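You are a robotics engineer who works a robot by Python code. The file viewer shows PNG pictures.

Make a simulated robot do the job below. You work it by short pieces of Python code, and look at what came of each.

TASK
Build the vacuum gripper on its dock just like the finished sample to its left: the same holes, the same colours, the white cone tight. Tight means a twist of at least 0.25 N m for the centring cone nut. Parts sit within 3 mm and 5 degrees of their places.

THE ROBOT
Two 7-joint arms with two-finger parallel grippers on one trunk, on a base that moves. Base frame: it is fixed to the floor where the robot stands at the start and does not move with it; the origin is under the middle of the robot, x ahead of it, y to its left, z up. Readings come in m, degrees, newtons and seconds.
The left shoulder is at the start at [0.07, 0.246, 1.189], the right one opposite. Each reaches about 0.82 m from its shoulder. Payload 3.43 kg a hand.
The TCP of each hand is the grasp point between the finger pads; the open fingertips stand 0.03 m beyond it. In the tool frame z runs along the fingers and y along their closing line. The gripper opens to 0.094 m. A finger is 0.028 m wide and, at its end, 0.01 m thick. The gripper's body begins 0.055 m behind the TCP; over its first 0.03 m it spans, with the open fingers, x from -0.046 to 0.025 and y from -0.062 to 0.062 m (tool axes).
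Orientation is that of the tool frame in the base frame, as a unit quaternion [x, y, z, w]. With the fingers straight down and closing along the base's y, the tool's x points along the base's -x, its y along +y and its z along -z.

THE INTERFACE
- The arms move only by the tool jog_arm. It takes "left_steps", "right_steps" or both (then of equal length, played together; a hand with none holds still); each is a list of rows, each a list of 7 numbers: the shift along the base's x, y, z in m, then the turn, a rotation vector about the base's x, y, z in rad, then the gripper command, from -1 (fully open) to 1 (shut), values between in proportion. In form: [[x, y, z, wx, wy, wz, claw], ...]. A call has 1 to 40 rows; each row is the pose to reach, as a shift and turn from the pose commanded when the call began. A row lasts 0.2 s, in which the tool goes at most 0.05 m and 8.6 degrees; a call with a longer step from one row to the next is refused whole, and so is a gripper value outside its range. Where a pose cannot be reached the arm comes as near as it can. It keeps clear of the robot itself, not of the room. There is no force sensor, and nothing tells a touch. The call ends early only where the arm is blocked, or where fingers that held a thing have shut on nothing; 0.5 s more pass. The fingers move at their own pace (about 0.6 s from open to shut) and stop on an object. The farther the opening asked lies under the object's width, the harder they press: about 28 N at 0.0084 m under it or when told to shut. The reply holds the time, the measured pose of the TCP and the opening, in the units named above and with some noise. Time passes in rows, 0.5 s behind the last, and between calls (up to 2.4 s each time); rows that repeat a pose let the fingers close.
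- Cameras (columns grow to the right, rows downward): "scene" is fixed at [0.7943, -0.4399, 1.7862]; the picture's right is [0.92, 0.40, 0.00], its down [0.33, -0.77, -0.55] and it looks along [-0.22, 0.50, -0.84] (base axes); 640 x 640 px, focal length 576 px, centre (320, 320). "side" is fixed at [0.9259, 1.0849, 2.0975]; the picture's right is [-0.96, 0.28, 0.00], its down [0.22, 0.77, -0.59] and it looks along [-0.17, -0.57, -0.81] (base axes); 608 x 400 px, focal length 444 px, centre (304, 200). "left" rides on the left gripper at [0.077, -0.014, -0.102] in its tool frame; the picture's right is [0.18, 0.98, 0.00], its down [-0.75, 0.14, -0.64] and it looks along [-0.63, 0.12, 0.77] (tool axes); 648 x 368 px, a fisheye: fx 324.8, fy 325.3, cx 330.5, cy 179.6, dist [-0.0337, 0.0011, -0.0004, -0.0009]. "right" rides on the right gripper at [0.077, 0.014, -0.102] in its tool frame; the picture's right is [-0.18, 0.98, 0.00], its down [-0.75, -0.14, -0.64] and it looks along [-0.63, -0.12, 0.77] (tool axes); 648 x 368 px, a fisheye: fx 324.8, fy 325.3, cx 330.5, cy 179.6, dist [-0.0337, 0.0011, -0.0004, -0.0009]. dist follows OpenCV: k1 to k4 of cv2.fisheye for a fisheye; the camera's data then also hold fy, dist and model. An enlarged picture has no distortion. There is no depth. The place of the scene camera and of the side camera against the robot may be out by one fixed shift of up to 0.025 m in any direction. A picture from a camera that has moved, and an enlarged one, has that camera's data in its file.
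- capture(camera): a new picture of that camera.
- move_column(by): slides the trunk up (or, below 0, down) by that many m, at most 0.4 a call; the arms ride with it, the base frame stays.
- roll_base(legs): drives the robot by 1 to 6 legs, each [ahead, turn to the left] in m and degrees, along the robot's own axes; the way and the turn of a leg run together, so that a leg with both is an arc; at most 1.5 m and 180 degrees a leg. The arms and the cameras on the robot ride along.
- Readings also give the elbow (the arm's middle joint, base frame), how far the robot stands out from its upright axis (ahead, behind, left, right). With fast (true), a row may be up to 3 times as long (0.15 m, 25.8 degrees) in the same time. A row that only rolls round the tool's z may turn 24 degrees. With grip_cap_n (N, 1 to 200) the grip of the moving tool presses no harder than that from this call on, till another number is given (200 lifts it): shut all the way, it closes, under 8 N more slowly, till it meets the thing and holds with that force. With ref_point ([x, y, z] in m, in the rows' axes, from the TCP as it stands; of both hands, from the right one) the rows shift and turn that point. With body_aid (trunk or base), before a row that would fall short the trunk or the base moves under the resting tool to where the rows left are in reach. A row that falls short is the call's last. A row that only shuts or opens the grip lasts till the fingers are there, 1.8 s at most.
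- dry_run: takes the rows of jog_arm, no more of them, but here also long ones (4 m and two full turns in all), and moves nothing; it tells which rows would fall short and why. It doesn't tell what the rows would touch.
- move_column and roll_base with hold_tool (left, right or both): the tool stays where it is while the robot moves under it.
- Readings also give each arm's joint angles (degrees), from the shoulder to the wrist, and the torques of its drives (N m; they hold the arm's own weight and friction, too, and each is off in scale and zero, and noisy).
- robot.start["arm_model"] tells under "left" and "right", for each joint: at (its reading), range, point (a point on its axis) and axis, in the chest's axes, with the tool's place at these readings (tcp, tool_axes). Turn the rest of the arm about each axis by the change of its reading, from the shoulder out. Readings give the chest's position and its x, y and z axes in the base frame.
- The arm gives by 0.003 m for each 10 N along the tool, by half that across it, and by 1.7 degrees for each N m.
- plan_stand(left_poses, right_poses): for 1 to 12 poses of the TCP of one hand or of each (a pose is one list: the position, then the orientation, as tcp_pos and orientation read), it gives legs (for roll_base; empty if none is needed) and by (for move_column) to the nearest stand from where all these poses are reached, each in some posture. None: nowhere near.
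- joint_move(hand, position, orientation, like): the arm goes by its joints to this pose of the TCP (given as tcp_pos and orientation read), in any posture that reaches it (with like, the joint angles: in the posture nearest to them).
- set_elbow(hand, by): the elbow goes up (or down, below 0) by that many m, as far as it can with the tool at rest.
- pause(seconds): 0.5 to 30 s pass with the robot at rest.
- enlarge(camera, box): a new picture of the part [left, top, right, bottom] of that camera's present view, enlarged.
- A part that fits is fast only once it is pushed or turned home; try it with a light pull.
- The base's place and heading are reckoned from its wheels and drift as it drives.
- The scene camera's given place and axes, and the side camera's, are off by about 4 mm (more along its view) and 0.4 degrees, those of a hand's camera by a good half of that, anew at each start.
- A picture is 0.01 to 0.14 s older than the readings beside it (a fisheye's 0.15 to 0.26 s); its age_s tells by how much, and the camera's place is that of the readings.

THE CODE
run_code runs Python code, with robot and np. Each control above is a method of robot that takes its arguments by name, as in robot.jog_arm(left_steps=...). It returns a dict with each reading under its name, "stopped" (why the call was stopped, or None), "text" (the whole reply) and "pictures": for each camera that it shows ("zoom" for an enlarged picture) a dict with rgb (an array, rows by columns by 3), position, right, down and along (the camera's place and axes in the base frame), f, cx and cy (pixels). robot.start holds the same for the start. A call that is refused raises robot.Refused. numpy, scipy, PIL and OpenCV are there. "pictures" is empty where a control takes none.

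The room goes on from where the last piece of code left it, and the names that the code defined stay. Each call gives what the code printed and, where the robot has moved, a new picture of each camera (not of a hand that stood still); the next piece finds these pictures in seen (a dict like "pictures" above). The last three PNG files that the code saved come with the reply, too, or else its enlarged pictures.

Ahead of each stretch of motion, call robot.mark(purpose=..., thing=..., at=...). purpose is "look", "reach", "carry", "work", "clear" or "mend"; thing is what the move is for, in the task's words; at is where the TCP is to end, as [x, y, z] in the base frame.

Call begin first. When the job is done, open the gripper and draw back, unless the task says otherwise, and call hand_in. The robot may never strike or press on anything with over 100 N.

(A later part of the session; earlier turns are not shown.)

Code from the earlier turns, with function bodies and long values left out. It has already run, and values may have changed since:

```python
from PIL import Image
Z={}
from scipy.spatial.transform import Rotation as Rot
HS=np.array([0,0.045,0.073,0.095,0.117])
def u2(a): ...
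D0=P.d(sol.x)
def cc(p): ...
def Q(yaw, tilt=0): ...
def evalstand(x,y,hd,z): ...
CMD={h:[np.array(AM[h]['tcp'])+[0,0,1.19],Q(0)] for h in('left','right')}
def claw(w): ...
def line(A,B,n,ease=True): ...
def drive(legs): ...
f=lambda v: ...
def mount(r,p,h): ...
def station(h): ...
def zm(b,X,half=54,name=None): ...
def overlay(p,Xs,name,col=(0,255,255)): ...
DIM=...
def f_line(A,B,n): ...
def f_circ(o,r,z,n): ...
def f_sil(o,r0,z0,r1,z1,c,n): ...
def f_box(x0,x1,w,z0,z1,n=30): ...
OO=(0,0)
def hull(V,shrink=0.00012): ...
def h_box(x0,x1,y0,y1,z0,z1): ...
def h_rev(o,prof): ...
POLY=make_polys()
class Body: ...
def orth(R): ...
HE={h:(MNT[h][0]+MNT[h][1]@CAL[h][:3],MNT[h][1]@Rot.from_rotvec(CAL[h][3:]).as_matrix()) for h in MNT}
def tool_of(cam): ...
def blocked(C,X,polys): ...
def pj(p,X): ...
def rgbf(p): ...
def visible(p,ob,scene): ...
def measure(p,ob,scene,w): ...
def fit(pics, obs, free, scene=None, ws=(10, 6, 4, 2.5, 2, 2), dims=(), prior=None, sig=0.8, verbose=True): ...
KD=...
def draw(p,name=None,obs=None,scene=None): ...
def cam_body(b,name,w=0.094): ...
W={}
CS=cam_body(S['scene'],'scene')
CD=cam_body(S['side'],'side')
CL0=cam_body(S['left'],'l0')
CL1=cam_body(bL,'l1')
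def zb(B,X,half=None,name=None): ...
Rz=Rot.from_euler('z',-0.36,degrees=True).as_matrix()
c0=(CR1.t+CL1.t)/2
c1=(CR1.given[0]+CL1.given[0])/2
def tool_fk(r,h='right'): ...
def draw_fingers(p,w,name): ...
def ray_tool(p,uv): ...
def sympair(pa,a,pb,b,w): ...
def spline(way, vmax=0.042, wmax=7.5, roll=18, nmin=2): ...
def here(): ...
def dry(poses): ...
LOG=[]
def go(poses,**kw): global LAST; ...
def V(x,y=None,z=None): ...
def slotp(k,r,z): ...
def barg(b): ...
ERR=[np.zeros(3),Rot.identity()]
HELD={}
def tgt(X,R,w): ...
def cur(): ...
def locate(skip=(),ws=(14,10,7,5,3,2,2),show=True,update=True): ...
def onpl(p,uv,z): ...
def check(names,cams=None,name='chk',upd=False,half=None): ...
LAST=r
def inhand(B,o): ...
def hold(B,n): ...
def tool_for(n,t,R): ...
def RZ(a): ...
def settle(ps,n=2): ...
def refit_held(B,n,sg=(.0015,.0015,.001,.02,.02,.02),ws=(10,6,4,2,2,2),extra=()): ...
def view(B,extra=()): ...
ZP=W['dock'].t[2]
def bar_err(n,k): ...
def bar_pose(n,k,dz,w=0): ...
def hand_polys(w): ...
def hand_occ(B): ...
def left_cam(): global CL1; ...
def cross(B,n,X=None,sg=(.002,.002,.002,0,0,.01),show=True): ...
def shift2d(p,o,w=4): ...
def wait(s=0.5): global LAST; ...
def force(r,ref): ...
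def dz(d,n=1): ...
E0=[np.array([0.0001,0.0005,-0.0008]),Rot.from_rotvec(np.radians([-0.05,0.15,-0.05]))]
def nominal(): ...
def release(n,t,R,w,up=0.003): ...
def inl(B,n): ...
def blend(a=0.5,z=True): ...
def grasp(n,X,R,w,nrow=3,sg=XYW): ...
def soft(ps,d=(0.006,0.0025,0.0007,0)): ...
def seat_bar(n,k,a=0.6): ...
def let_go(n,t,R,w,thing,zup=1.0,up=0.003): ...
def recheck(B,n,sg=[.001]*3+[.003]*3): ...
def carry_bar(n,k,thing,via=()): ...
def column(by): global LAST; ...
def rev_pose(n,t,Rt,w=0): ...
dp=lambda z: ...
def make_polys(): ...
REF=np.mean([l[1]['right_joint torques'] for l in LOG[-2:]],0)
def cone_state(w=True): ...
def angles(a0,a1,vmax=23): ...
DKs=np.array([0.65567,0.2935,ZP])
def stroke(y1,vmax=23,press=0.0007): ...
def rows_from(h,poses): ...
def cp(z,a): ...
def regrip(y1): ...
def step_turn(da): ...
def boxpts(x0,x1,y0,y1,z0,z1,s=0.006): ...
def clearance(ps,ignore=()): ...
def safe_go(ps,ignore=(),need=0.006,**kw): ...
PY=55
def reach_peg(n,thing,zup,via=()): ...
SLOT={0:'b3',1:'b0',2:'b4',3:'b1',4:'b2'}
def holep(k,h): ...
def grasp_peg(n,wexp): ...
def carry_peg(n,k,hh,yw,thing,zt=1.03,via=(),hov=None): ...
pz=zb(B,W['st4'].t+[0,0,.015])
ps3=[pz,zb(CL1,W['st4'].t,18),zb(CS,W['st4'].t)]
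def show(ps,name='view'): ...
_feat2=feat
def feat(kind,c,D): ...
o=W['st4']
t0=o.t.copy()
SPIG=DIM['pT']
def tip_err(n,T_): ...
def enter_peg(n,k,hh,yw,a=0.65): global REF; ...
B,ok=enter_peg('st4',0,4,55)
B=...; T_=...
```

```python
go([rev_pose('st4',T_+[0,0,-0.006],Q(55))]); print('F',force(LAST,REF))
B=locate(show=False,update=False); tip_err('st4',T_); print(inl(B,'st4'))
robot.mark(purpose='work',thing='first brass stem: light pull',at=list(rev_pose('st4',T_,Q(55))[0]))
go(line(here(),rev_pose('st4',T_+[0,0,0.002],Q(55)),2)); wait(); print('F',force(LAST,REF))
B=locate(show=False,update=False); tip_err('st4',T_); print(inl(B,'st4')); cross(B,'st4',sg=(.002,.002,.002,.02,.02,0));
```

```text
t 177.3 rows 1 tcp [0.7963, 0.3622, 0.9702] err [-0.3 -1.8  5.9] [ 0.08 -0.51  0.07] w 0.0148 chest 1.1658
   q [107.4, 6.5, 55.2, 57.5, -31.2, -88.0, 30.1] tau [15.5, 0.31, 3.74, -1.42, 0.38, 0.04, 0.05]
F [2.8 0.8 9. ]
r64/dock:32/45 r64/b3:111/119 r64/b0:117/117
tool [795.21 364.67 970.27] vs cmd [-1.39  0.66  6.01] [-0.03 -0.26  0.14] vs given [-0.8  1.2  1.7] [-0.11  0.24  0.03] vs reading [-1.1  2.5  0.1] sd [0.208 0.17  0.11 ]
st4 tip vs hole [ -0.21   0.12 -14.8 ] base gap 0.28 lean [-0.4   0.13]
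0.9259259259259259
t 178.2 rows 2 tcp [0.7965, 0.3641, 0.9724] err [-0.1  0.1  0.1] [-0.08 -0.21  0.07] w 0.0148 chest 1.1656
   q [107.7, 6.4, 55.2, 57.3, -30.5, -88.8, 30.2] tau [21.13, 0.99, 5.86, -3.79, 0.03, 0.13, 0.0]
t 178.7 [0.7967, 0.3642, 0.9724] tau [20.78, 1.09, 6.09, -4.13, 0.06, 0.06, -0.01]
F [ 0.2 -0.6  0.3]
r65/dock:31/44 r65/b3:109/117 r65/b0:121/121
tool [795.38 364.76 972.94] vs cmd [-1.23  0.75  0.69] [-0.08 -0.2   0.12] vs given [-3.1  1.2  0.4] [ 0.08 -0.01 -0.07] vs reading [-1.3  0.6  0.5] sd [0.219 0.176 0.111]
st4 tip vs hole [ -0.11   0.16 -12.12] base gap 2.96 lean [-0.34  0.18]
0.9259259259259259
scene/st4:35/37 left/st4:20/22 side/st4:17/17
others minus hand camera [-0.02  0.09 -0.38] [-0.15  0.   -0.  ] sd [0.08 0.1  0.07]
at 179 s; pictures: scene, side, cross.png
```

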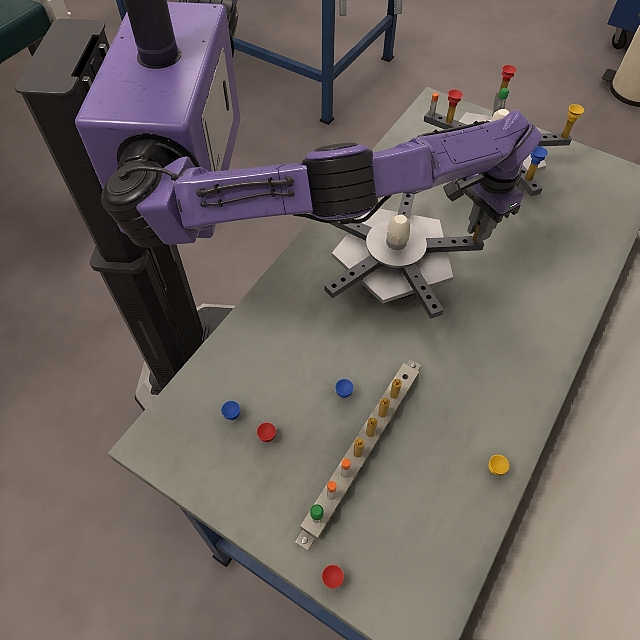

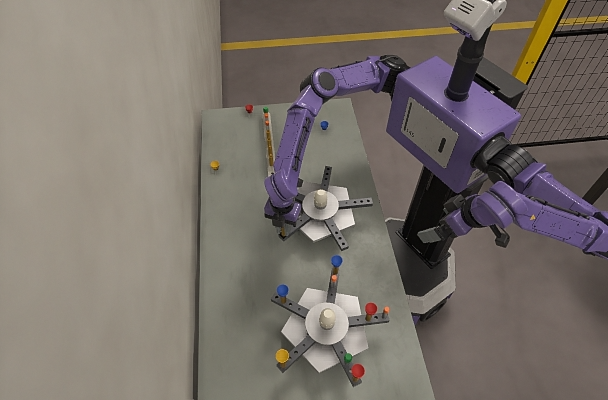

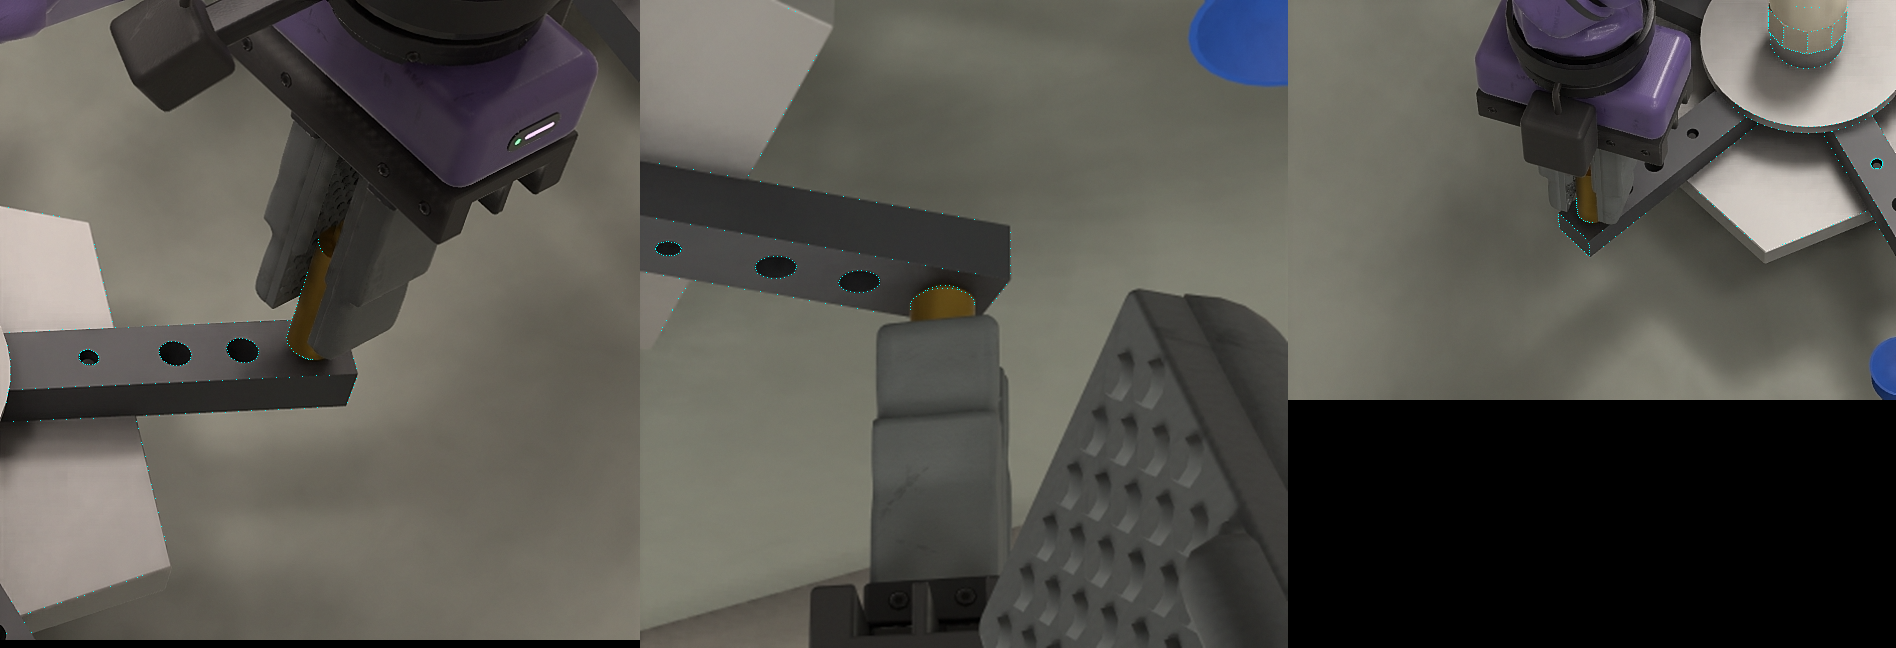

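```python
ERR[0]=np.array([-0.0015,0.0006,0.0002])
robot.mark(purpose='work',thing='first brass stem: lift clear and press home harder',at=list(rev_pose('st4',T_,Q(55))[0]))
sp=lambda z:rev_pose('st4',T_+[0,0,z],Q(55))
go(line(here(),sp(SPIG+0.004),4)); wait(); B=locate(show=False)
B,ok=enter_peg('st4',0,4,55,a=0.85); assert ok
go(line(here(),sp(0.0015),3)); wait(); B=locate(show=False,update=False); tip_err('st4',T_); print('F',force(LAST,REF))
go(line(here(),sp(-0.015),5)); B=locate(show=False,update=False); tip_err('st4',T_); print('F',force(LAST,REF),inl(B,'st4'))
robot.mark(purpose='work',thing='first brass stem: light pull',at=list(sp(0)[0]))
go(line(here(),sp(0.0013),3)); wait(); print('F',force(LAST,REF))
B=locate(show=False,update=False); tip_err('st4',T_); print(inl(B,'st4')); cross(B,'st4',sg=(.002,.002,.002,.02,.02,0));
```

```text
t 180.2 rows 4 tcp [0.7992, 0.3639, 0.9888] err [ 1.9  0.1 -0.1] [ 0.03 -0.15  0.07] w 0.0148 chest 1.1656
   q [109.1, 6.4, 55.4, 56.8, -28.8, -90.6, 30.4] tau [21.08, 1.94, 5.79, -4.27, 0.03, -0.11, -0.06]
t 180.7 [0.7993, 0.3638, 0.9888] tau [20.92, 1.46, 5.8, -4.04, -0.04, -0.06, -0.01]
r66/dock:31/44 r66/b3:119/135 r66/b0:147/147 r66/disc:2/4
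tool [796.51 364.53 988.59] vs cmd [-0.83  0.71 -0.27] [-0.08 -0.19  0.11] vs given [-2.1 -0.8  0.1] [ 0.17  0.01 -0.05] vs reading [-2.8  0.7 -0.2] sd [0.234 0.199 0.109]
st4 tip vs hole [ 1.01 -0.07  3.53] base gap 18.6 lean [-0.33  0.18]
t 182.0 rows 5 tcp [0.7962, 0.363, 0.9817] err [-0.3 -0.7  0.9] [-0.03  0.12  0.12] w 0.0148 chest 1.1648
   q [107.7, 6.9, 56.9, 56.8, -30.2, -90.8, 30.8] tau [21.05, 1.35, 5.83, -3.53, 0.24, -0.05, 0.03]
r67/dock:32/44 r67/b3:120/128 r67/b0:145/145 r67/disc:3/4
tool [796.17 364.53 982.66] vs cmd [-0.32  0.85  1.86] [0.04 0.13 0.15] vs given [-1.9  0.6  2. ] [ 0.02  0.05 -0.12] vs reading [-0.   1.5  1. ] sd [0.229 0.188 0.112]
st4 tip vs hole [ 0.05  0.2  -2.41] base gap 12.67 lean [ 0.28 -0.09]
F [ 1.8  0.6 -0.6] inl 0.8703703703703703
t 182.9 rows 3 tcp [0.798, 0.364, 0.9726] err [1.5 0.3 0.9] [-0.09  0.22  0.12] w 0.0148 chest 1.1648
   q [106.9, 6.4, 56.4, 56.2, -30.5, -90.1, 30.3] tau [19.76, -0.43, 6.45, -3.73, 0.36, 0.45, -0.06]
t 183.4 [0.798, 0.3641, 0.9721] tau [20.37, -0.12, 6.34, -3.27, 0.41, 0.46, 0.0]
r68/dock:31/44 r68/b3:110/117 r68/b0:125/125
tool [796.07 364.87 972.67] vs cmd [-0.42  1.2   0.95] [-0.16  0.07  0.15] vs given [-2.7 -0.2  0.8] [ 0.1  -0.08 -0.06] vs reading [-1.9  0.8  0.6] sd [0.221 0.175 0.115]
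st4 tip vs hole [  0.01   0.34 -12.39] base gap 2.68 lean [0.22 0.11]
F [ 1.2 -2.9  1.4]
t 184.6 rows 5 tcp [0.797, 0.3633, 0.9703] err [ 0.5 -0.4 15.1] [ 0.08 -0.34  0.12] w 0.0148 chest 1.1653
   q [106.4, 6.2, 56.0, 55.8, -31.0, -89.0, 29.7] tau [5.95, -1.45, 0.28, 1.63, 0.55, 0.41, -0.03]
r69/dock:24/44 r69/b3:45/119 r69/b0:1/73
tool [795.06 366.56 966.93] vs cmd [-1.43  2.88 11.71] [-1.36 -1.42 -0.11] vs given [-4.   4.5 -2.4] [-1.54 -1.05 -0.08] vs reading [-1.9  3.3 -3.4] sd [0.423 0.357 0.172]
st4 tip vs hole [  0.52   0.81 -18.1 ] base gap -3.03 lean [-1.27  1.31]
F [ 1.8 -2.6 27.3] 0.8974358974358975
t 185.9 rows 3 tcp [0.7976, 0.3629, 0.9718] err [ 1.1 -0.8  0.3] [0.02 0.27 0.12] w 0.0148 chest 1.1643
   q [107.1, 6.5, 55.8, 56.5, -30.1, -89.4, 29.8] tau [20.55, 0.99, 6.05, -3.9, -0.02, -0.03, -0.05]
t 186.4 [0.7976, 0.363, 0.9719] tau [20.69, 1.61, 5.96, -3.7, 0.06, 0.04, -0.02]
F [0.8 0.  0.2]
r70/dock:31/44 r70/b3:107/117 r70/b0:123/123
tool [795.99 364.81 971.96] vs cmd [-0.5   1.13  0.44] [0.03 0.14 0.15] vs given [-1.   0.7  0.3] [ 0.13 -0.14 -0.08] vs reading [-1.6  1.8  0.1] sd [0.222 0.177 0.117]
st4 tip vs hole [ -0.14   0.48 -13.11] base gap 1.97 lean [ 0.29 -0.08]
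0.6666666666666666
scene/st4:34/36 left/st4:22/22 side/st4:17/17
others minus hand camera [-0.17 -0.14 -0.15] [-0.43  0.28 -0.  ] sd [0.08 0.1  0.07]
at 186 s; pictures: scene, side, cross.png
```

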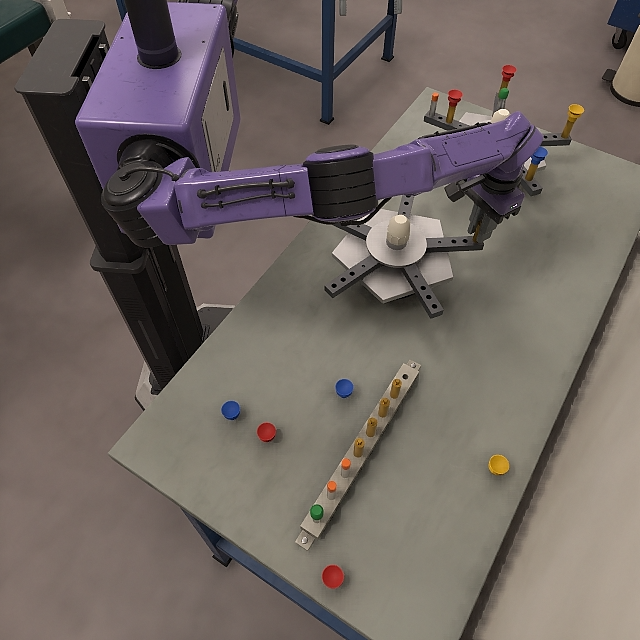

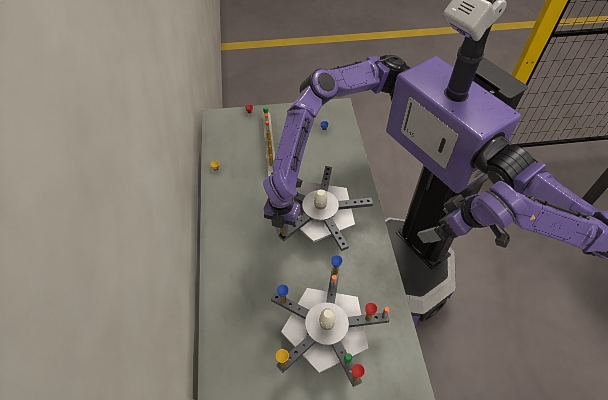

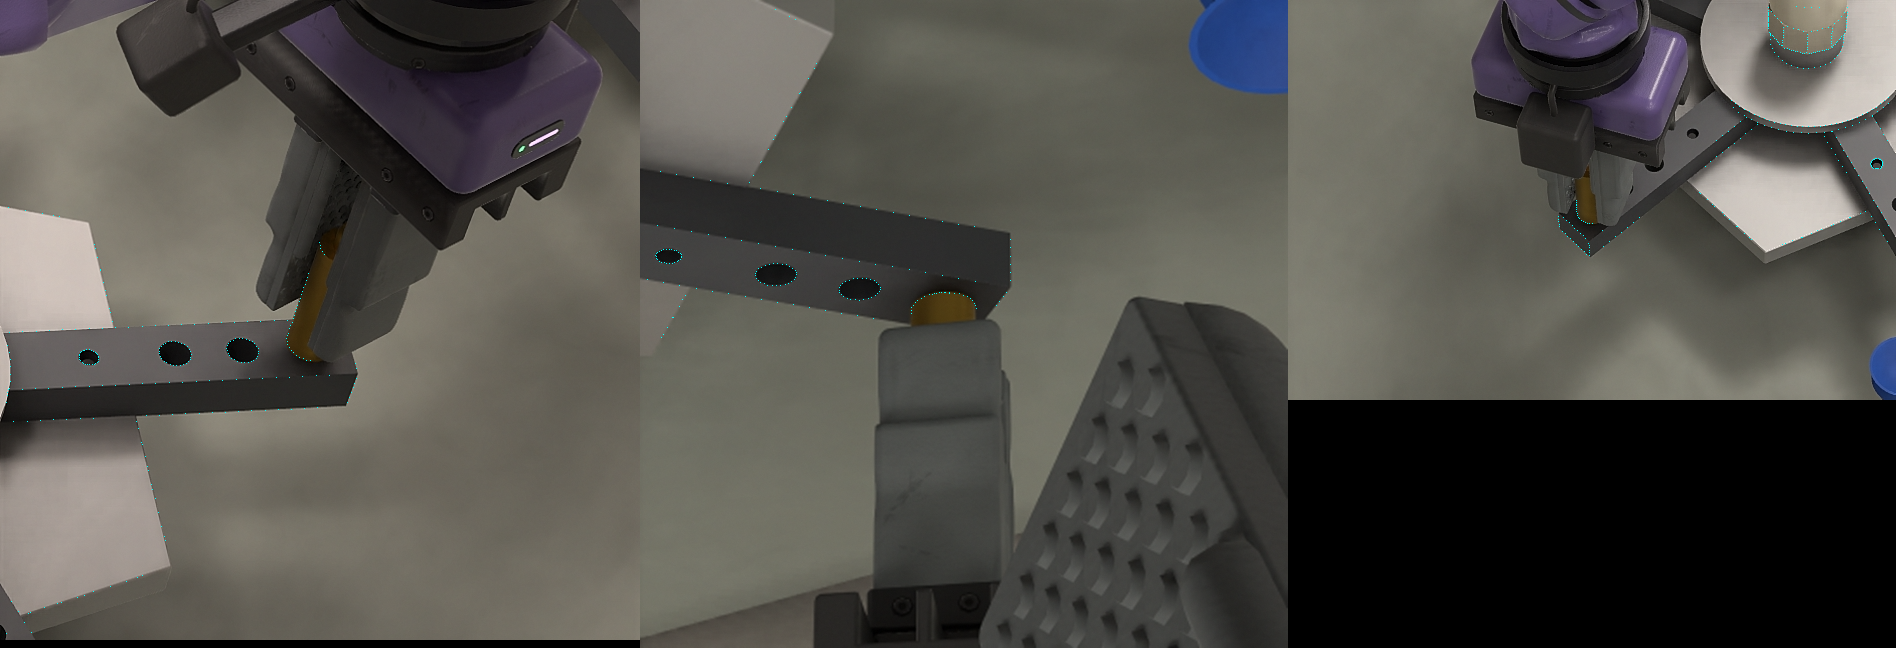

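```python
robot.mark(purpose='work',thing='first brass stem: seat on its shoulder',at=list(sp(0)[0]))
go(line(here(),sp(-0.003),2)); print('F',force(LAST,REF))
# the sample joins the model, for clearance and as landmarks
SC=Rz@(np.array([*D0['samp'][:2],ZP])-c0)+c1; SA=np.degrees(D0['samp'][2])-0.36
LAY={0:[('stem',4)],1:[('green',2),('stem',4)],2:[('stem',2),('orange',4)],3:[('orange',2),('stem',4)],4:[('stem',3)]}
SO=[]
for k in range(5):
    u=u2(np.radians(SA+72*k)); SO.append(Body(f'Sb{k}','bar',SC+u*.04,np.radians(SA+72*k)))
    for kind,hh in LAY[k]:
        SO.append(Body(f'S{kind}{k}',kind,SC+u*(.04+HS[hh])+[0,0,.016],0.))
        if kind=='stem': SO.append(Body(f'Scup{k}','cup',SC+u*(.04+HS[hh])+[0,0,.061],0.))
SO+=[Body('Sdisc','disc',SC+[0,0,.016],0.),Body('Scone','cone',SC+[0,0,.038],0.)]
for n,C in dict(s_sample=CS,s_sample1=CS,s_sample2=CS,d_sample=CD,l_sample=CL0).items(): Z[n]['body']=C
SP=[Z[n] for n in('s_sample','s_sample1','s_sample2','d_sample','l_sample')]; CS.occ=CD.occ=None; t0s=[o.t.copy() for o in SO]
fit(SP,SO[:-1],{o:[.001]*3+[0,0,.003*(o.kind=='bar')] for o in SO[:-1]},scene=SO,ws=(6,4,3,2,2),verbose=False)
for o,t in zip(SO,t0s): print(o.name,np.round((o.t-t)*1e3,2),end='; ')
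print(); SAMP0={o.name:o.t.copy() for o in SO}
for o in SO: W[o.name]=o
_loc=locate
def locate(skip=(),**kw):
    e=list(ERR); d=np.array(LAST['right_tcp_pos'])+[-0.001,0.0013,0]-cur()[0]
    if abs(d[2])>0.002: ERR[0]=ERR[0]+[0,0,d[2]]
    B=_loc(skip=list(skip)+['Scone'],**kw)
    if not kw.get('update',True): ERR[:]=e
    return B
E0[0]=np.array([-0.0005,0.0006,0.0001]); E0[1]=Rot.from_rotvec([0.0008,0.001,0.001])
let_go('st4',T_,np.eye(3),.034,'first brass stem',zup=1.03)
B=reach_peg('st3','second brass stem',1.035); recheck(B,'st4',[.001]*3+[.01,.01,0]);
```

```text
t 186.9 rows 2 tcp [0.7972, 0.3643, 0.97] err [0.7 0.6 2.8] [-0.03  0.12  0.12] w 0.0148 chest 1.1644
   q [106.9, 6.3, 55.7, 56.2, -30.2, -89.2, 29.7] tau [18.98, 0.59, 5.02, -3.7, -0.07, 0.17, -0.01]
F [-1.2 -2.3  4.7]
Sb0 [-0.21  0.04  0.05]; Sstem0 [-0.23 -0.16  0.31]; Scup0 [-0.23  0.01  0.37]; Sb1 [-0.17  0.02  0.16]; Sgreen1 [-0.2  -0.09  0.29]; Sstem1 [-0.23 -0.21  0.4 ]; Scup1 [-0.12  0.05  0.29]; Sb2 [-0.19 -0.01  0.12]; Sstem2 [-0.2  -0.17  0.4 ]; Scup2 [-0.18  0.03  0.35]; Sorange2 [-0.2  -0.17  0.37]; Sb3 [-0.17 -0.05  0.14]; Sorange3 [-0.16 -0.19  0.37]; Sstem3 [-0.12  0.04  0.2 ]; Scup3 [-0.18  0.09  0.31]; Sb4 [-0.21  0.11 -0.02]; Sstem4 [-0.22 -0.31  0.42]; Scup4 [-0.19  0.16  0.23]; Sdisc [-0.2  -0.03  0.24]; Scone [0. 0. 0.]; 
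t 187.9 rows 3 tcp [0.7969, 0.3636, 0.9717] err [ 0.4 -0.1  1.5] [0.07 0.17 0.22] w 0.0341 chest 1.1644
   q [107.2, 6.5, 55.6, 56.7, -30.1, -89.1, 29.9] tau [20.87, 1.06, 5.84, -3.71, 0.14, -0.1, 0.05]
clearance (0.0075, 'st4', 1)
t 190.9 rows 12 tcp [0.7527, 0.0235, 0.9513] err [-0.3  1.9 -0.3] [-0.11  0.11  0.24] w 0.0341 chest 1.1639
   q [129.4, 70.7, 41.0, 108.4, -55.0, -90.5, 21.5] tau [12.77, -5.25, 8.12, -0.79, -0.05, 0.0, 0.01]
r71/rack:62/71 r71/cupY:147/148 r71/st1:134/143 r71/st2:152/189 r71/st3:119/144 r71/b1:63/64 r71/dock:0/15 r71/disc:15/20 r71/cupB1:56/56
tool [751.89  25.22 951.33] vs cmd [-1.09  3.67 -0.27] [-0.11  0.25  0.1 ] vs given [ 0.4  0.6 -0.1] [0.   0.11 0.01] vs reading [-0.8  1.7  0. ] sd [0.045 0.052 0.05 ]
inl 0.875
scene/st4:136/139 left/st4:129/138 side/st4:124/141
placed st4: [795.65 364.61 926.42] yaw 0.00 lean [ 0.15 -0.08] off [-0.05  0.51  0.02]
at 191 s; pictures: scene, right, side, view.png
```

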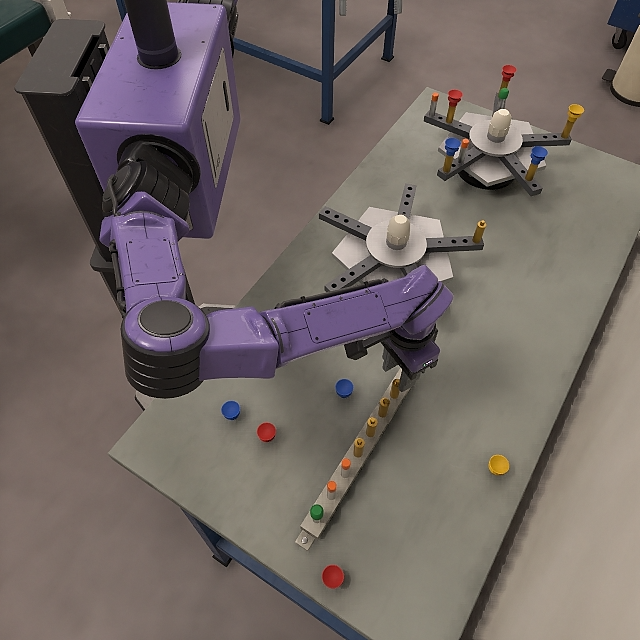

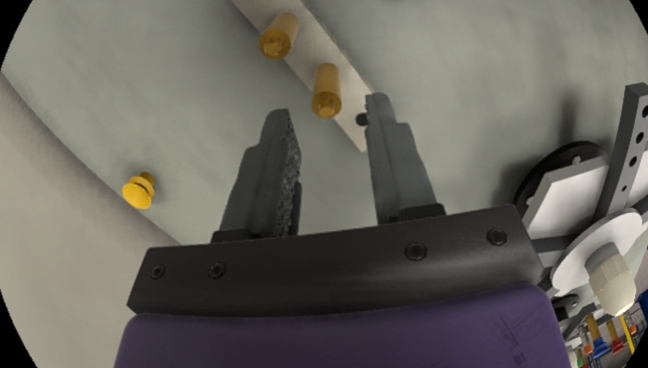

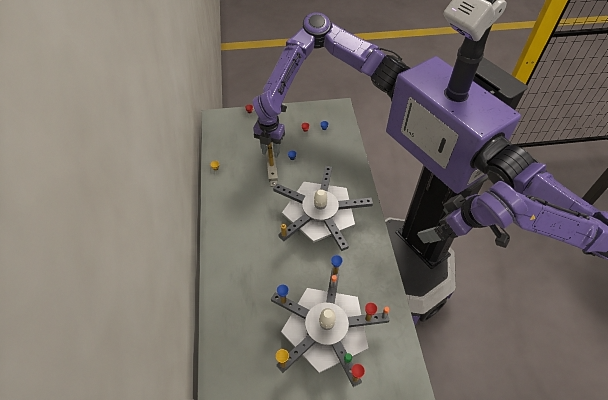

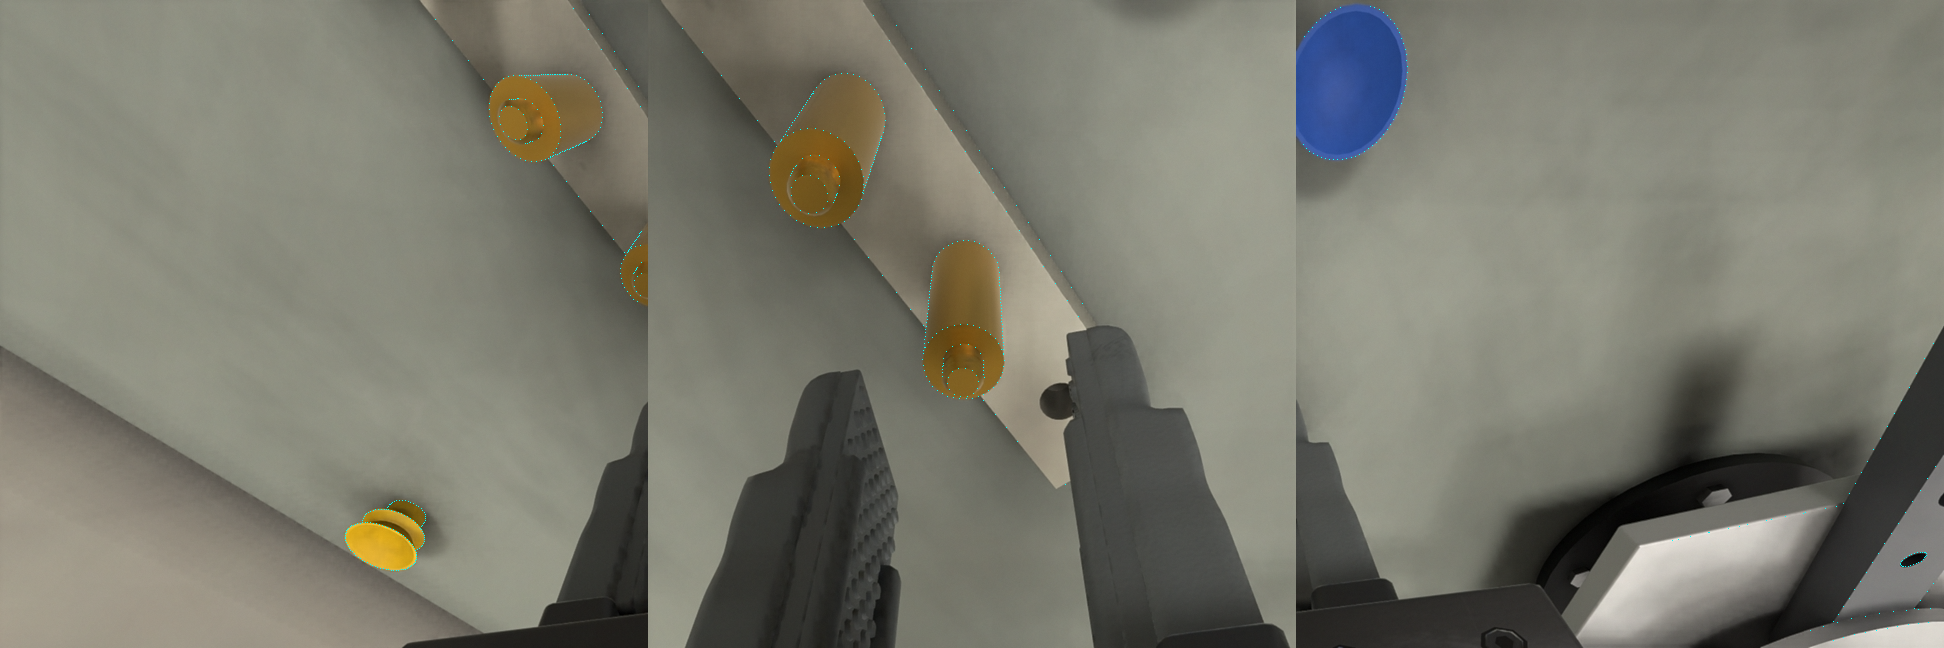

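```python
def grasp_peg(n,wexp):
    blend(0.3,False); B=grasp(n,W[n].t+[0,0,.043],Q(PY),.034,nrow=4,sg=[.0003,.0003,0,.005,.005,0])
    assert abs(LAST['right_width']-wexp)<0.003 and inl(B,n)>0.55; return B
def refine(B,n,tn,zc=0.0):
    o=W[n]; CS.occ=CD.occ=hand_occ(B); L=left_cam(); t0=o.t.copy(); tt=W[tn].t.copy(); X=o.t+[0,0,zc]
    ps=[zb(B,X+[0,0,.012]),zb(L,X,22),zb(CS,X),zb(CD,X)]; near=[q for q in W.values() if np.linalg.norm(q.t-o.t)<0.3 and q.name!='Scone']
    fit([L.p,ps[1]],[q for q in near if q is not o],{L:[.001]*3+[.002]*3},ws=(3,2,2),verbose=False)
    tsg=[.0001,.0001,.00005,0,0,.001] if W[tn].kind=='bar' else [.0001,.0001,0,.002,.002,0]
    fit(ps+B.pics,near,{o:[.0004,.0004,.0002,.004,.004,0],B:[.0005]*3+[.002]*3,W[tn]:tsg},ws=(6,4,3,2,2),verbose=False); hold(B,n)
    t,R=tool_of(B); ERR[:]=[t-CMD['right'][0],Rot.from_matrix(R)*CMD['right'][1].inv()]
    print('refined',np.round((o.t-t0)*1e3,2),'sd',np.round(o.sd[:3]*1e3,2),'inl',round(inl(B,n),2)); show(ps[:3],'hover'); return np.linalg.norm(o.t-t0)<0.0008 and inl(B,n)>0.55
def place_peg(n,k,hh,yw,thing,wexp,zt=1.03,via=()):
    grasp_peg(n,wexp); B=carry_peg(n,k,hh,yw,thing+' to its hole',zt,via)
    assert refine(B,n,SLOT[k]); T_=holep(k,hh)
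    if np.linalg.norm(tip_err(n,T_)[:2])>2.2:
        blend(0.6); go(line(here(),rev_pose(n,T_+[0,0,SPIG+0.002],Q(yw)),2)); wait(); B=locate(show=False); a=0.85
    else: a=0.65
    B,ok=enter_peg(n,k,hh,yw,a); view(B); assert ok
    robot.mark(purpose='work',thing=thing+': press home',at=list(rev_pose(n,T_,Q(yw))[0]))
    go(line(here(),rev_pose(n,T_+[0,0,-0.0045],Q(yw)),4))
    B=locate(show=False,update=False); tip_err(n,T_); print('F',force(LAST,REF),'inl',inl(B,n),'elbow',LAST['right_elbow']); view(B)
    assert abs(W[n].t[2]-T_[2])<0.0008; return T_
T_=place_peg('st3',1,4,80,'second brass stem',0.016,zt=1.06,via=[tgt(V(0.715,0.18,1.075),Q(65),0),tgt(V(0.67,0.34,1.075),Q(75),0)])
```

```text
t 192.9 rows 8 tcp [0.7532, 0.0207, 0.9021] err [0.  0.1 0.5] [-0.26  0.11  0.25] w 0.0152 chest 1.1639
   q [123.6, 69.2, 39.1, 106.9, -61.0, -81.4, 18.2] tau [12.47, -4.93, 7.83, -0.9, -0.03, -0.06, -0.01]
r72/rack:42/65 r72/cupY:125/125 r72/st1:136/149 r72/st2:191/220 r72/cupB1:84/88
tool [752.09  21.7  902.24] vs cmd [-1.07  1.07  0.64] [-0.2   0.28  0.11] vs given [-1.4  0.5  0.5] [-0.    0.03  0.08] vs reading [-1.1  1.   0.1] sd [0.028 0.058 0.034]
moved [ 0.07 -0.03  0.  ] in hand (array([-0.8107, -0.1419, 43.5317]), array([ 0.0437,  0.2197, 55.3986])) inl 0.9090909090909091
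clearance (0.0143, 'st2', 0)
t 197.7 rows 23 tcp [0.6321, 0.4483, 0.9875] err [-0.7  0.3 -0.4] [-0.08 -0.16  0.08] w 0.0152 chest 1.1654
   q [114.9, -1.4, 62.0, 77.5, -33.5, -83.9, 29.7] tau [16.96, 3.11, 6.79, -3.73, -0.06, 0.04, -0.01]
t 198.2 [0.6333, 0.4496, 0.9865] tau [16.77, 3.16, 6.72, -3.94, -0.02, 0.01, -0.02]
r73/b0:153/170 r73/b3:155/163 r73/dock:30/42 r73/disc:30/33 r73/st4:86/90
tool [630.81 449.79 987.08] vs cmd [-1.95  1.82 -0.82] [-0.2  -0.22  0.05] vs given [-2.1  0.9  0.4] [-0.08 -0.13  0.  ] vs reading [-2.5  0.2  0.6] sd [0.095 0.141 0.103]
inl 0.9024390243902439 st3: [631.24 450.22 943.54] yaw 24.59 lean [-0.28  0.25] [-1.2345  1.031  17.1556]
refined [-0.02 -0.14  0.09] sd [0.03 0.03 0.06] inl 0.9
st3 tip vs hole [-1.22  0.82  2.18] base gap 17.26 lean [-0.24  0.31]
st3 tip vs hole [-1.22  0.82  2.18] base gap 17.26 lean [-0.24  0.31]
t 199.5 rows 5 tcp [0.6341, 0.4476, 0.9826] err [0.4 0.3 1.7] [ 0.03 -0.17 -0.01] w 0.0152 chest 1.1654
   q [114.5, -1.0, 61.6, 77.9, -34.3, -82.7, 29.1] tau [17.15, 3.15, 6.82, -3.93, -0.09, 0.04, -0.04]
r74/b0:157/173 r74/b3:154/163 r74/dock:35/44 r74/disc:31/34 r74/st4:75/77
tool [632.02 448.2  982.93] vs cmd [-1.7   0.94  2.03] [-0.02 -0.18  0.04] vs given [-2.1  0.5  0.7] [-0.13 -0.12 -0.13] vs reading [-2.1  0.6  0.3] sd [0.092 0.137 0.103]
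st3 tip vs hole [-0.22 -0.35 -1.99] base gap 13.09 lean [-0.06 -0.08]
F [-0.1 -0.  -0.5] inl 0.9295774647887324
Traceback (most recent call last):
  File "code69", line 24, in <module>
    T_=place_peg('st3',1,4,80,'second brass stem',0.016,zt=1.06,via=[tgt(V(0.715,0.18,1.075),Q(65),0),tgt(V(0.67,0.34,1.075),Q(75),0)])
  File "code69", line 19, in place_peg
    B,ok=enter_peg(n,k,hh,yw,a); view(B); assert ok
                                                 ^^
AssertionError
at 199 s; pictures: scene, right, side, hover.png, view.png
```

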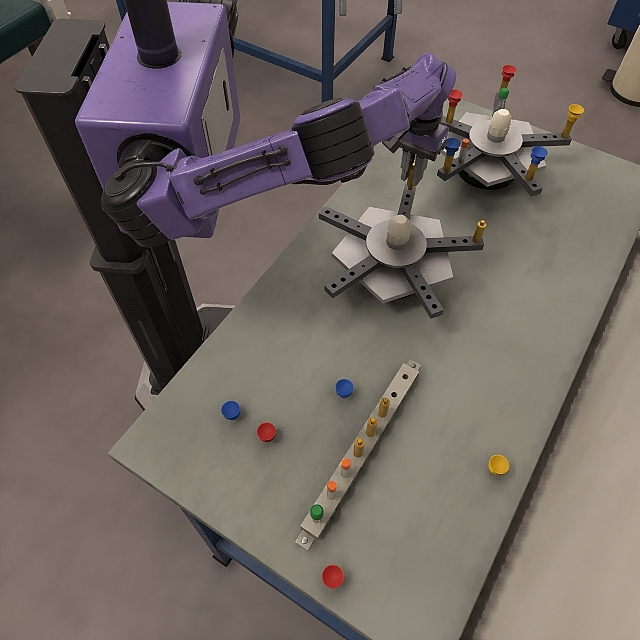

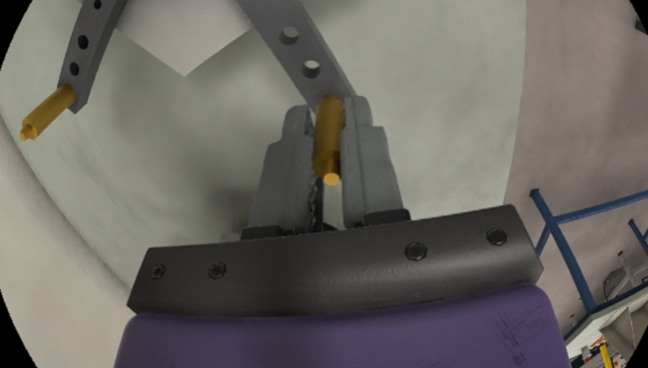

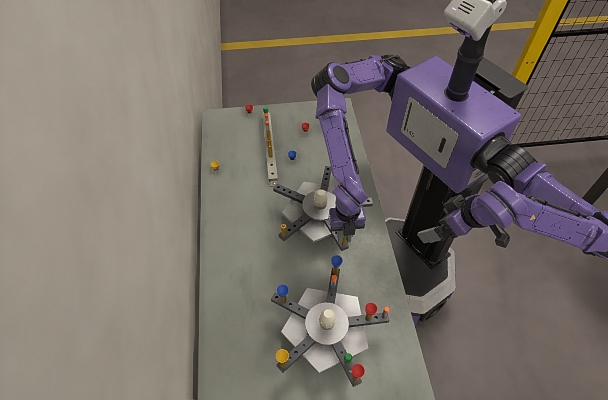

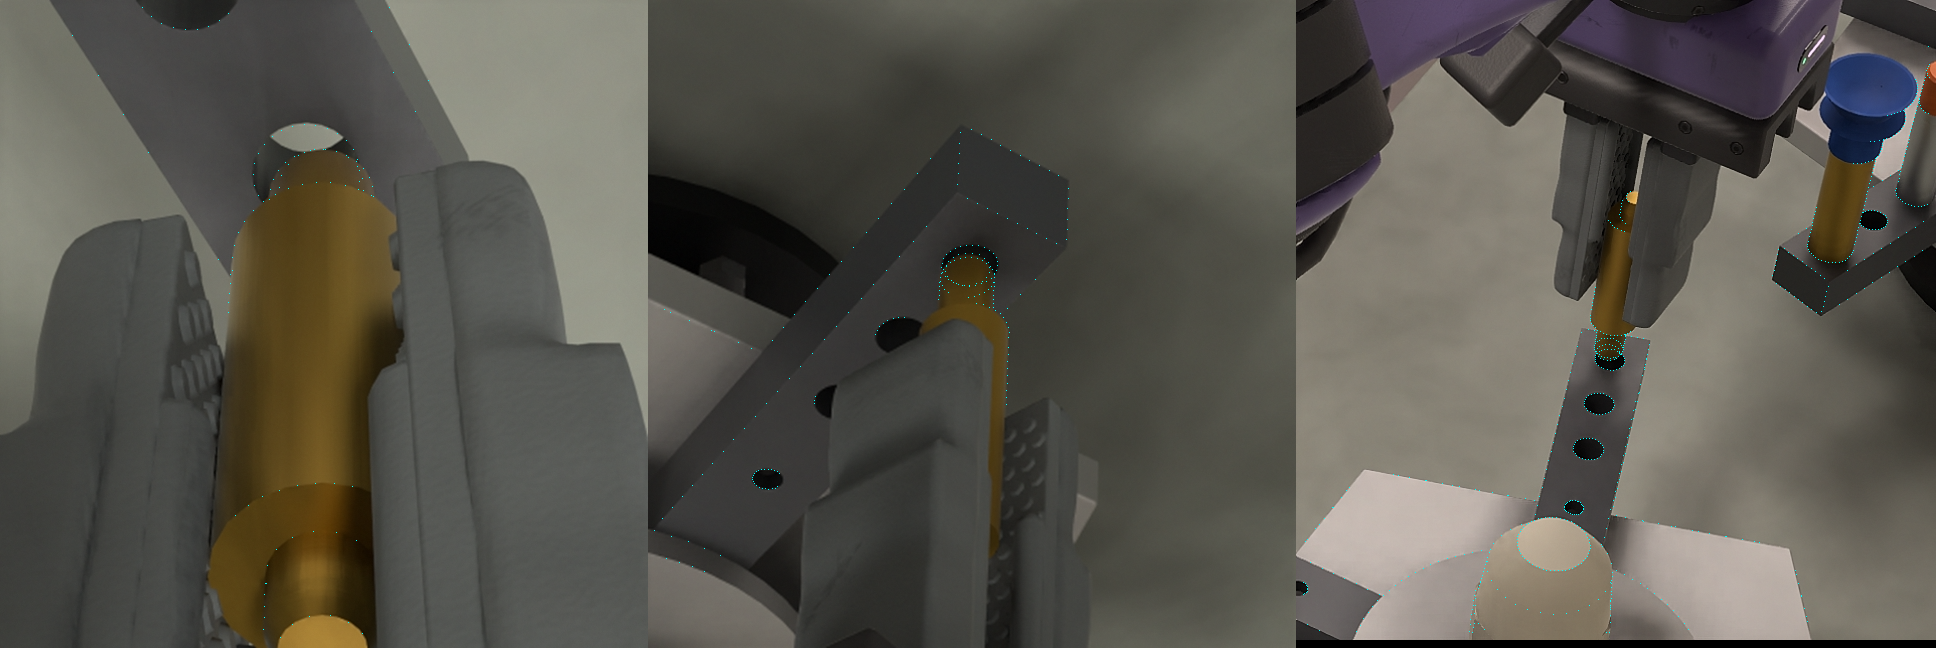

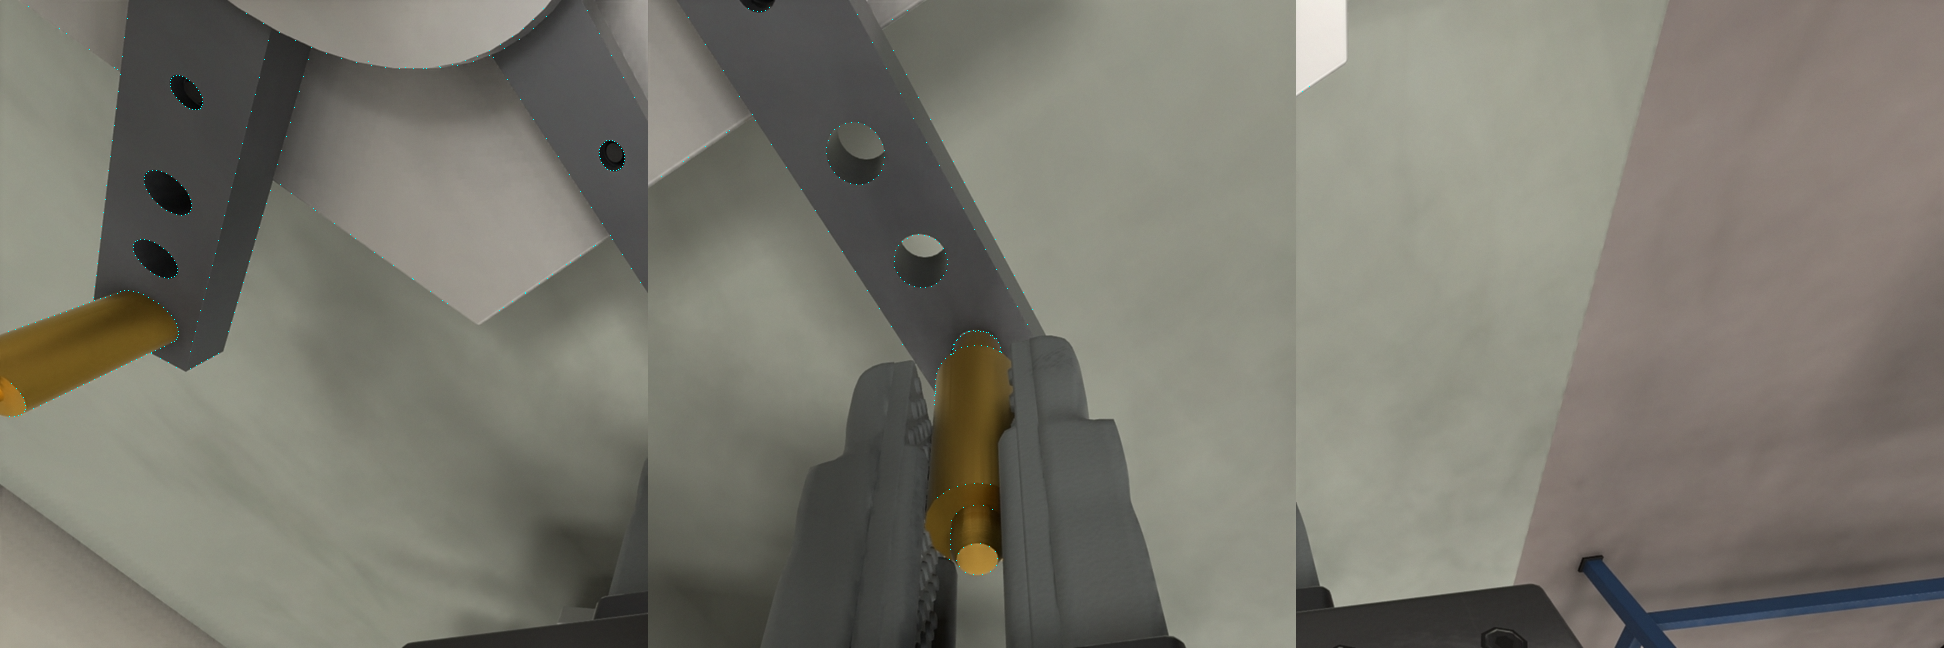

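```python
_enter=enter_peg
def enter_peg(n,k,hh,yw,a=0.65):
    B,ok=_enter(n,k,hh,yw,a); o=W[n]; e=(o.t-o.R[:,2]*SPIG-holep(k,hh))*1e3; return B,e[2]<-1.0 and np.linalg.norm(e[:2])<0.85 and inl(B,n)>0.55
def home_peg(n,k,hh,yw,thing):
    T_=holep(k,hh); robot.mark(purpose='work',thing=thing+': press home',at=list(rev_pose(n,T_,Q(yw))[0]))
    go(line(here(),rev_pose(n,T_+[0,0,-0.0045],Q(yw)),4))
    B=locate(show=False,update=False); tip_err(n,T_); print('F',force(LAST,REF),'inl',inl(B,n),'elbow',LAST['right_elbow']); view(B)
    assert abs(W[n].t[2]-T_[2])<0.0008; return T_
T_=home_peg('st3',1,4,80,'second brass stem')
E0[0]=np.array([-0.001,0.0009,0.0001])
let_go('st3',T_,np.eye(3),.034,'second brass stem',zup=1.05,up=0.004)
B=reach_peg('green','green pin',1.05,via=[tgt(V(0.68,0.25,1.055),Q(72),.034)]); recheck(B,'st3',[.001]*3+[.01,.01,0]); assert inl(B,'green')>0.6
T_=place_peg('green',1,2,85,'green pin',0.02,zt=1.07,via=[tgt(V(0.695,0.17,1.075),Q(72),0)])
```

```text
t 200.5 rows 4 tcp [0.6342, 0.4475, 0.9705] err [0.5 0.2 4.7] [ 0.34 -0.36  0.07] w 0.0152 chest 1.1658
   q [113.5, -1.4, 60.6, 78.0, -35.7, -80.9, 28.7] tau [14.51, 2.07, 5.0, -1.89, 0.2, 0.1, 0.04]
r75/b0:140/157 r75/b3:151/163 r75/dock:30/38 r75/disc:29/31 r75/st4:51/51
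tool [632.69 448.45 969.3 ] vs cmd [-1.04  1.19  3.48] [-0.06 -0.14  0.06] vs given [-0.4  0.8 -0.1] [-0.29  0.23 -0.06] vs reading [-1.5  1.  -1.2] sd [0.08  0.151 0.099]
st3 tip vs hole [  0.4   -0.14 -15.62] base gap -0.54 lean [-0.03 -0.05]
F [1.8 1.8 5. ] inl 0.925 elbow [0.5849, 0.1323, 1.2678]
t 201.7 rows 3 tcp [0.6338, 0.4472, 0.9702] err [ 0.1 -0.1  0.4] [-0.01  0.24 -0.09] w 0.0339 chest 1.1654
   q [112.7, -1.1, 61.7, 77.7, -35.8, -82.2, 29.3] tau [17.22, 2.68, 6.88, -4.02, 0.01, -0.08, -0.04]
clearance (0.0077, 'st3', 0)
t 206.2 rows 20 tcp [0.7117, -0.2266, 0.9524] err [-0.5  0.7  0.8] [-0.01  0.16  0.24] w 0.0339 chest 1.1656
   q [146.3, 115.2, 47.9, 100.7, -60.6, -131.9, 3.1] tau [5.04, -12.02, 8.36, 2.87, -0.08, 0.04, -0.02]
r76/cupR1:140/144 r76/rack:31/55 r76/green:104/147 r76/or0:43/62 r76/cupB0:75/76 r76/cupR0:132/132 r76/cupB1:43/43
tool [ 711.86 -225.11  954.34] vs cmd [-0.29  2.21  2.74] [0.13 0.38 0.2 ] vs given [-0.7  0.5  2.9] [ 0.13  0.09 -0.05] vs reading [0.2 1.5 1.9] sd [0.093 0.093 0.054]
inl 0.7482993197278912
scene/st3:139/139 left/st3:132/140 side/st3:130/143
placed st3: [632.68 449.04 926.33] yaw 0.00 lean [-0.07  0.17] off [ 0.18 -0.14 -0.05]
t 208.2 rows 8 tcp [0.7121, -0.2281, 0.9028] err [ 0.2 -0.4  1.2] [ 0.13 -0.2   0.13] w 0.0188 chest 1.1635
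   q [149.6, 119.5, 41.2, 99.3, -70.4, -124.6, -3.5] tau [5.64, -12.71, 8.01, 3.3, 0.01, 0.04, -0.01]
r77/cupR1:124/127 r77/rack:21/56 r77/cupR0:144/144
tool [ 711.66 -226.5   902.97] vs cmd [-0.28  1.21  1.37] [ 0.11 -0.05  0.21] vs given [0.  0.5 0.5] [ 0.02 -0.04 -0.  ] vs reading [-0.4  1.6  0.2] sd [0.22  0.199 0.114]
moved [ 0.45 -0.43  0.  ] in hand (array([ 0.4347, -0.0481, 44.2741]), array([-0.0353, -0.071 , 55.4679])) inl 0.8133333333333334
clearance (0.0149, 'cone', 18)
t 214.0 rows 27 tcp [0.6394, 0.4044, 0.9899] err [-0.6 -0.8  1.2] [0.06 0.01 0.11] w 0.0188 chest 1.1645
   q [113.3, 9.2, 65.7, 87.5, -40.0, -85.8, 27.7] tau [16.58, 1.76, 7.53, -3.76, -0.06, 0.04, -0.02]
t 214.5 [0.6397, 0.4044, 0.9898] tau [17.26, 1.88, 7.79, -3.24, 0.03, -0.02, -0.01]
r78/b3:145/165 r78/dock:84/85 r78/disc:50/54 r78/cone:42/49 r78/st4:134/138 r78/b0:74/82
tool [639.08 405.72 988.48] vs cmd [-0.95  0.56 -0.25] [-0.05  0.19  0.11] vs given [-0.6  0.2 -0.1] [-0.    0.06 -0.07] vs reading [-0.6  1.3 -1.3] sd [0.086 0.088 0.074]
inl 0.7321428571428571 green: [639.02 405.26 944.21] yaw 29.59 lean [0.13 0.1 ] [-0.0545 -0.4122 17.7318]
refined [-0.04 -0.15  0.21] sd [0.02 0.02 0.04] inl 0.77
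green tip vs hole [-0.08 -0.62  2.86] base gap 17.94 lean [0.06 0.11]
green tip vs hole [-0.08 -0.62  2.86] base gap 17.94 lean [0.06 0.11]
t 215.9 rows 5 tcp [0.6407, 0.4049, 0.9821] err [ 0.6 -0.7  0.8] [-0.03  0.04  0.15] w 0.0188 chest 1.1645
   q [112.6, 8.8, 65.2, 87.2, -40.7, -85.0, 27.4] tau [17.0, 1.99, 7.59, -3.43, -0.08, 0.05, -0.01]
r79/b3:143/165 r79/dock:84/85 r79/disc:51/55 r79/cone:32/43 r79/st4:133/138 r79/b0:67/77
tool [639.26 406.31 982.28] vs cmd [-0.79  0.76  1.03] [-0.18  0.21  0.15] vs given [-1.6  0.5  0.7] [-0.09  0.02 -0.  ] vs reading [-1.4  1.4  0.2] sd [0.083 0.087 0.073]
green tip vs hole [ 0.13 -0.09 -3.35] base gap 11.72 lean [0.07 0.17]
F [-0.   0.4 -0.2] inl 0.7692307692307693
t 217.0 rows 4 tcp [0.6411, 0.4051, 0.972] err [ 1.  -0.5  5.8] [-0.03 -0.13  0.15] w 0.0188 chest 1.1656
   q [111.8, 8.3, 64.3, 87.2, -42.2, -83.3, 27.2] tau [12.4, -0.06, 5.12, -0.93, 0.6, 0.46, 0.0]
r80/b0:58/60 r80/b3:144/164 r80/dock:82/86 r80/disc:49/52 r80/cone:31/38 r80/st4:132/138
tool [639.35 406.27 970.55] vs cmd [-0.7   0.72  4.38] [-0.12  0.11  0.15] vs given [0.4 0.6 0.2] [-0.1   0.37 -0.02] vs reading [-1.7  1.2 -1.4] sd [0.071 0.078 0.068]
green tip vs hole [  0.32  -0.08 -15.08] base gap -0.01 lean [-0.03  0.12]
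F [3.  0.1 9.6] inl 0.7972972972972973 elbow [0.603, 0.0856, 1.263]
at 217 s; pictures: scene, right, side, hover.png, view.png
```

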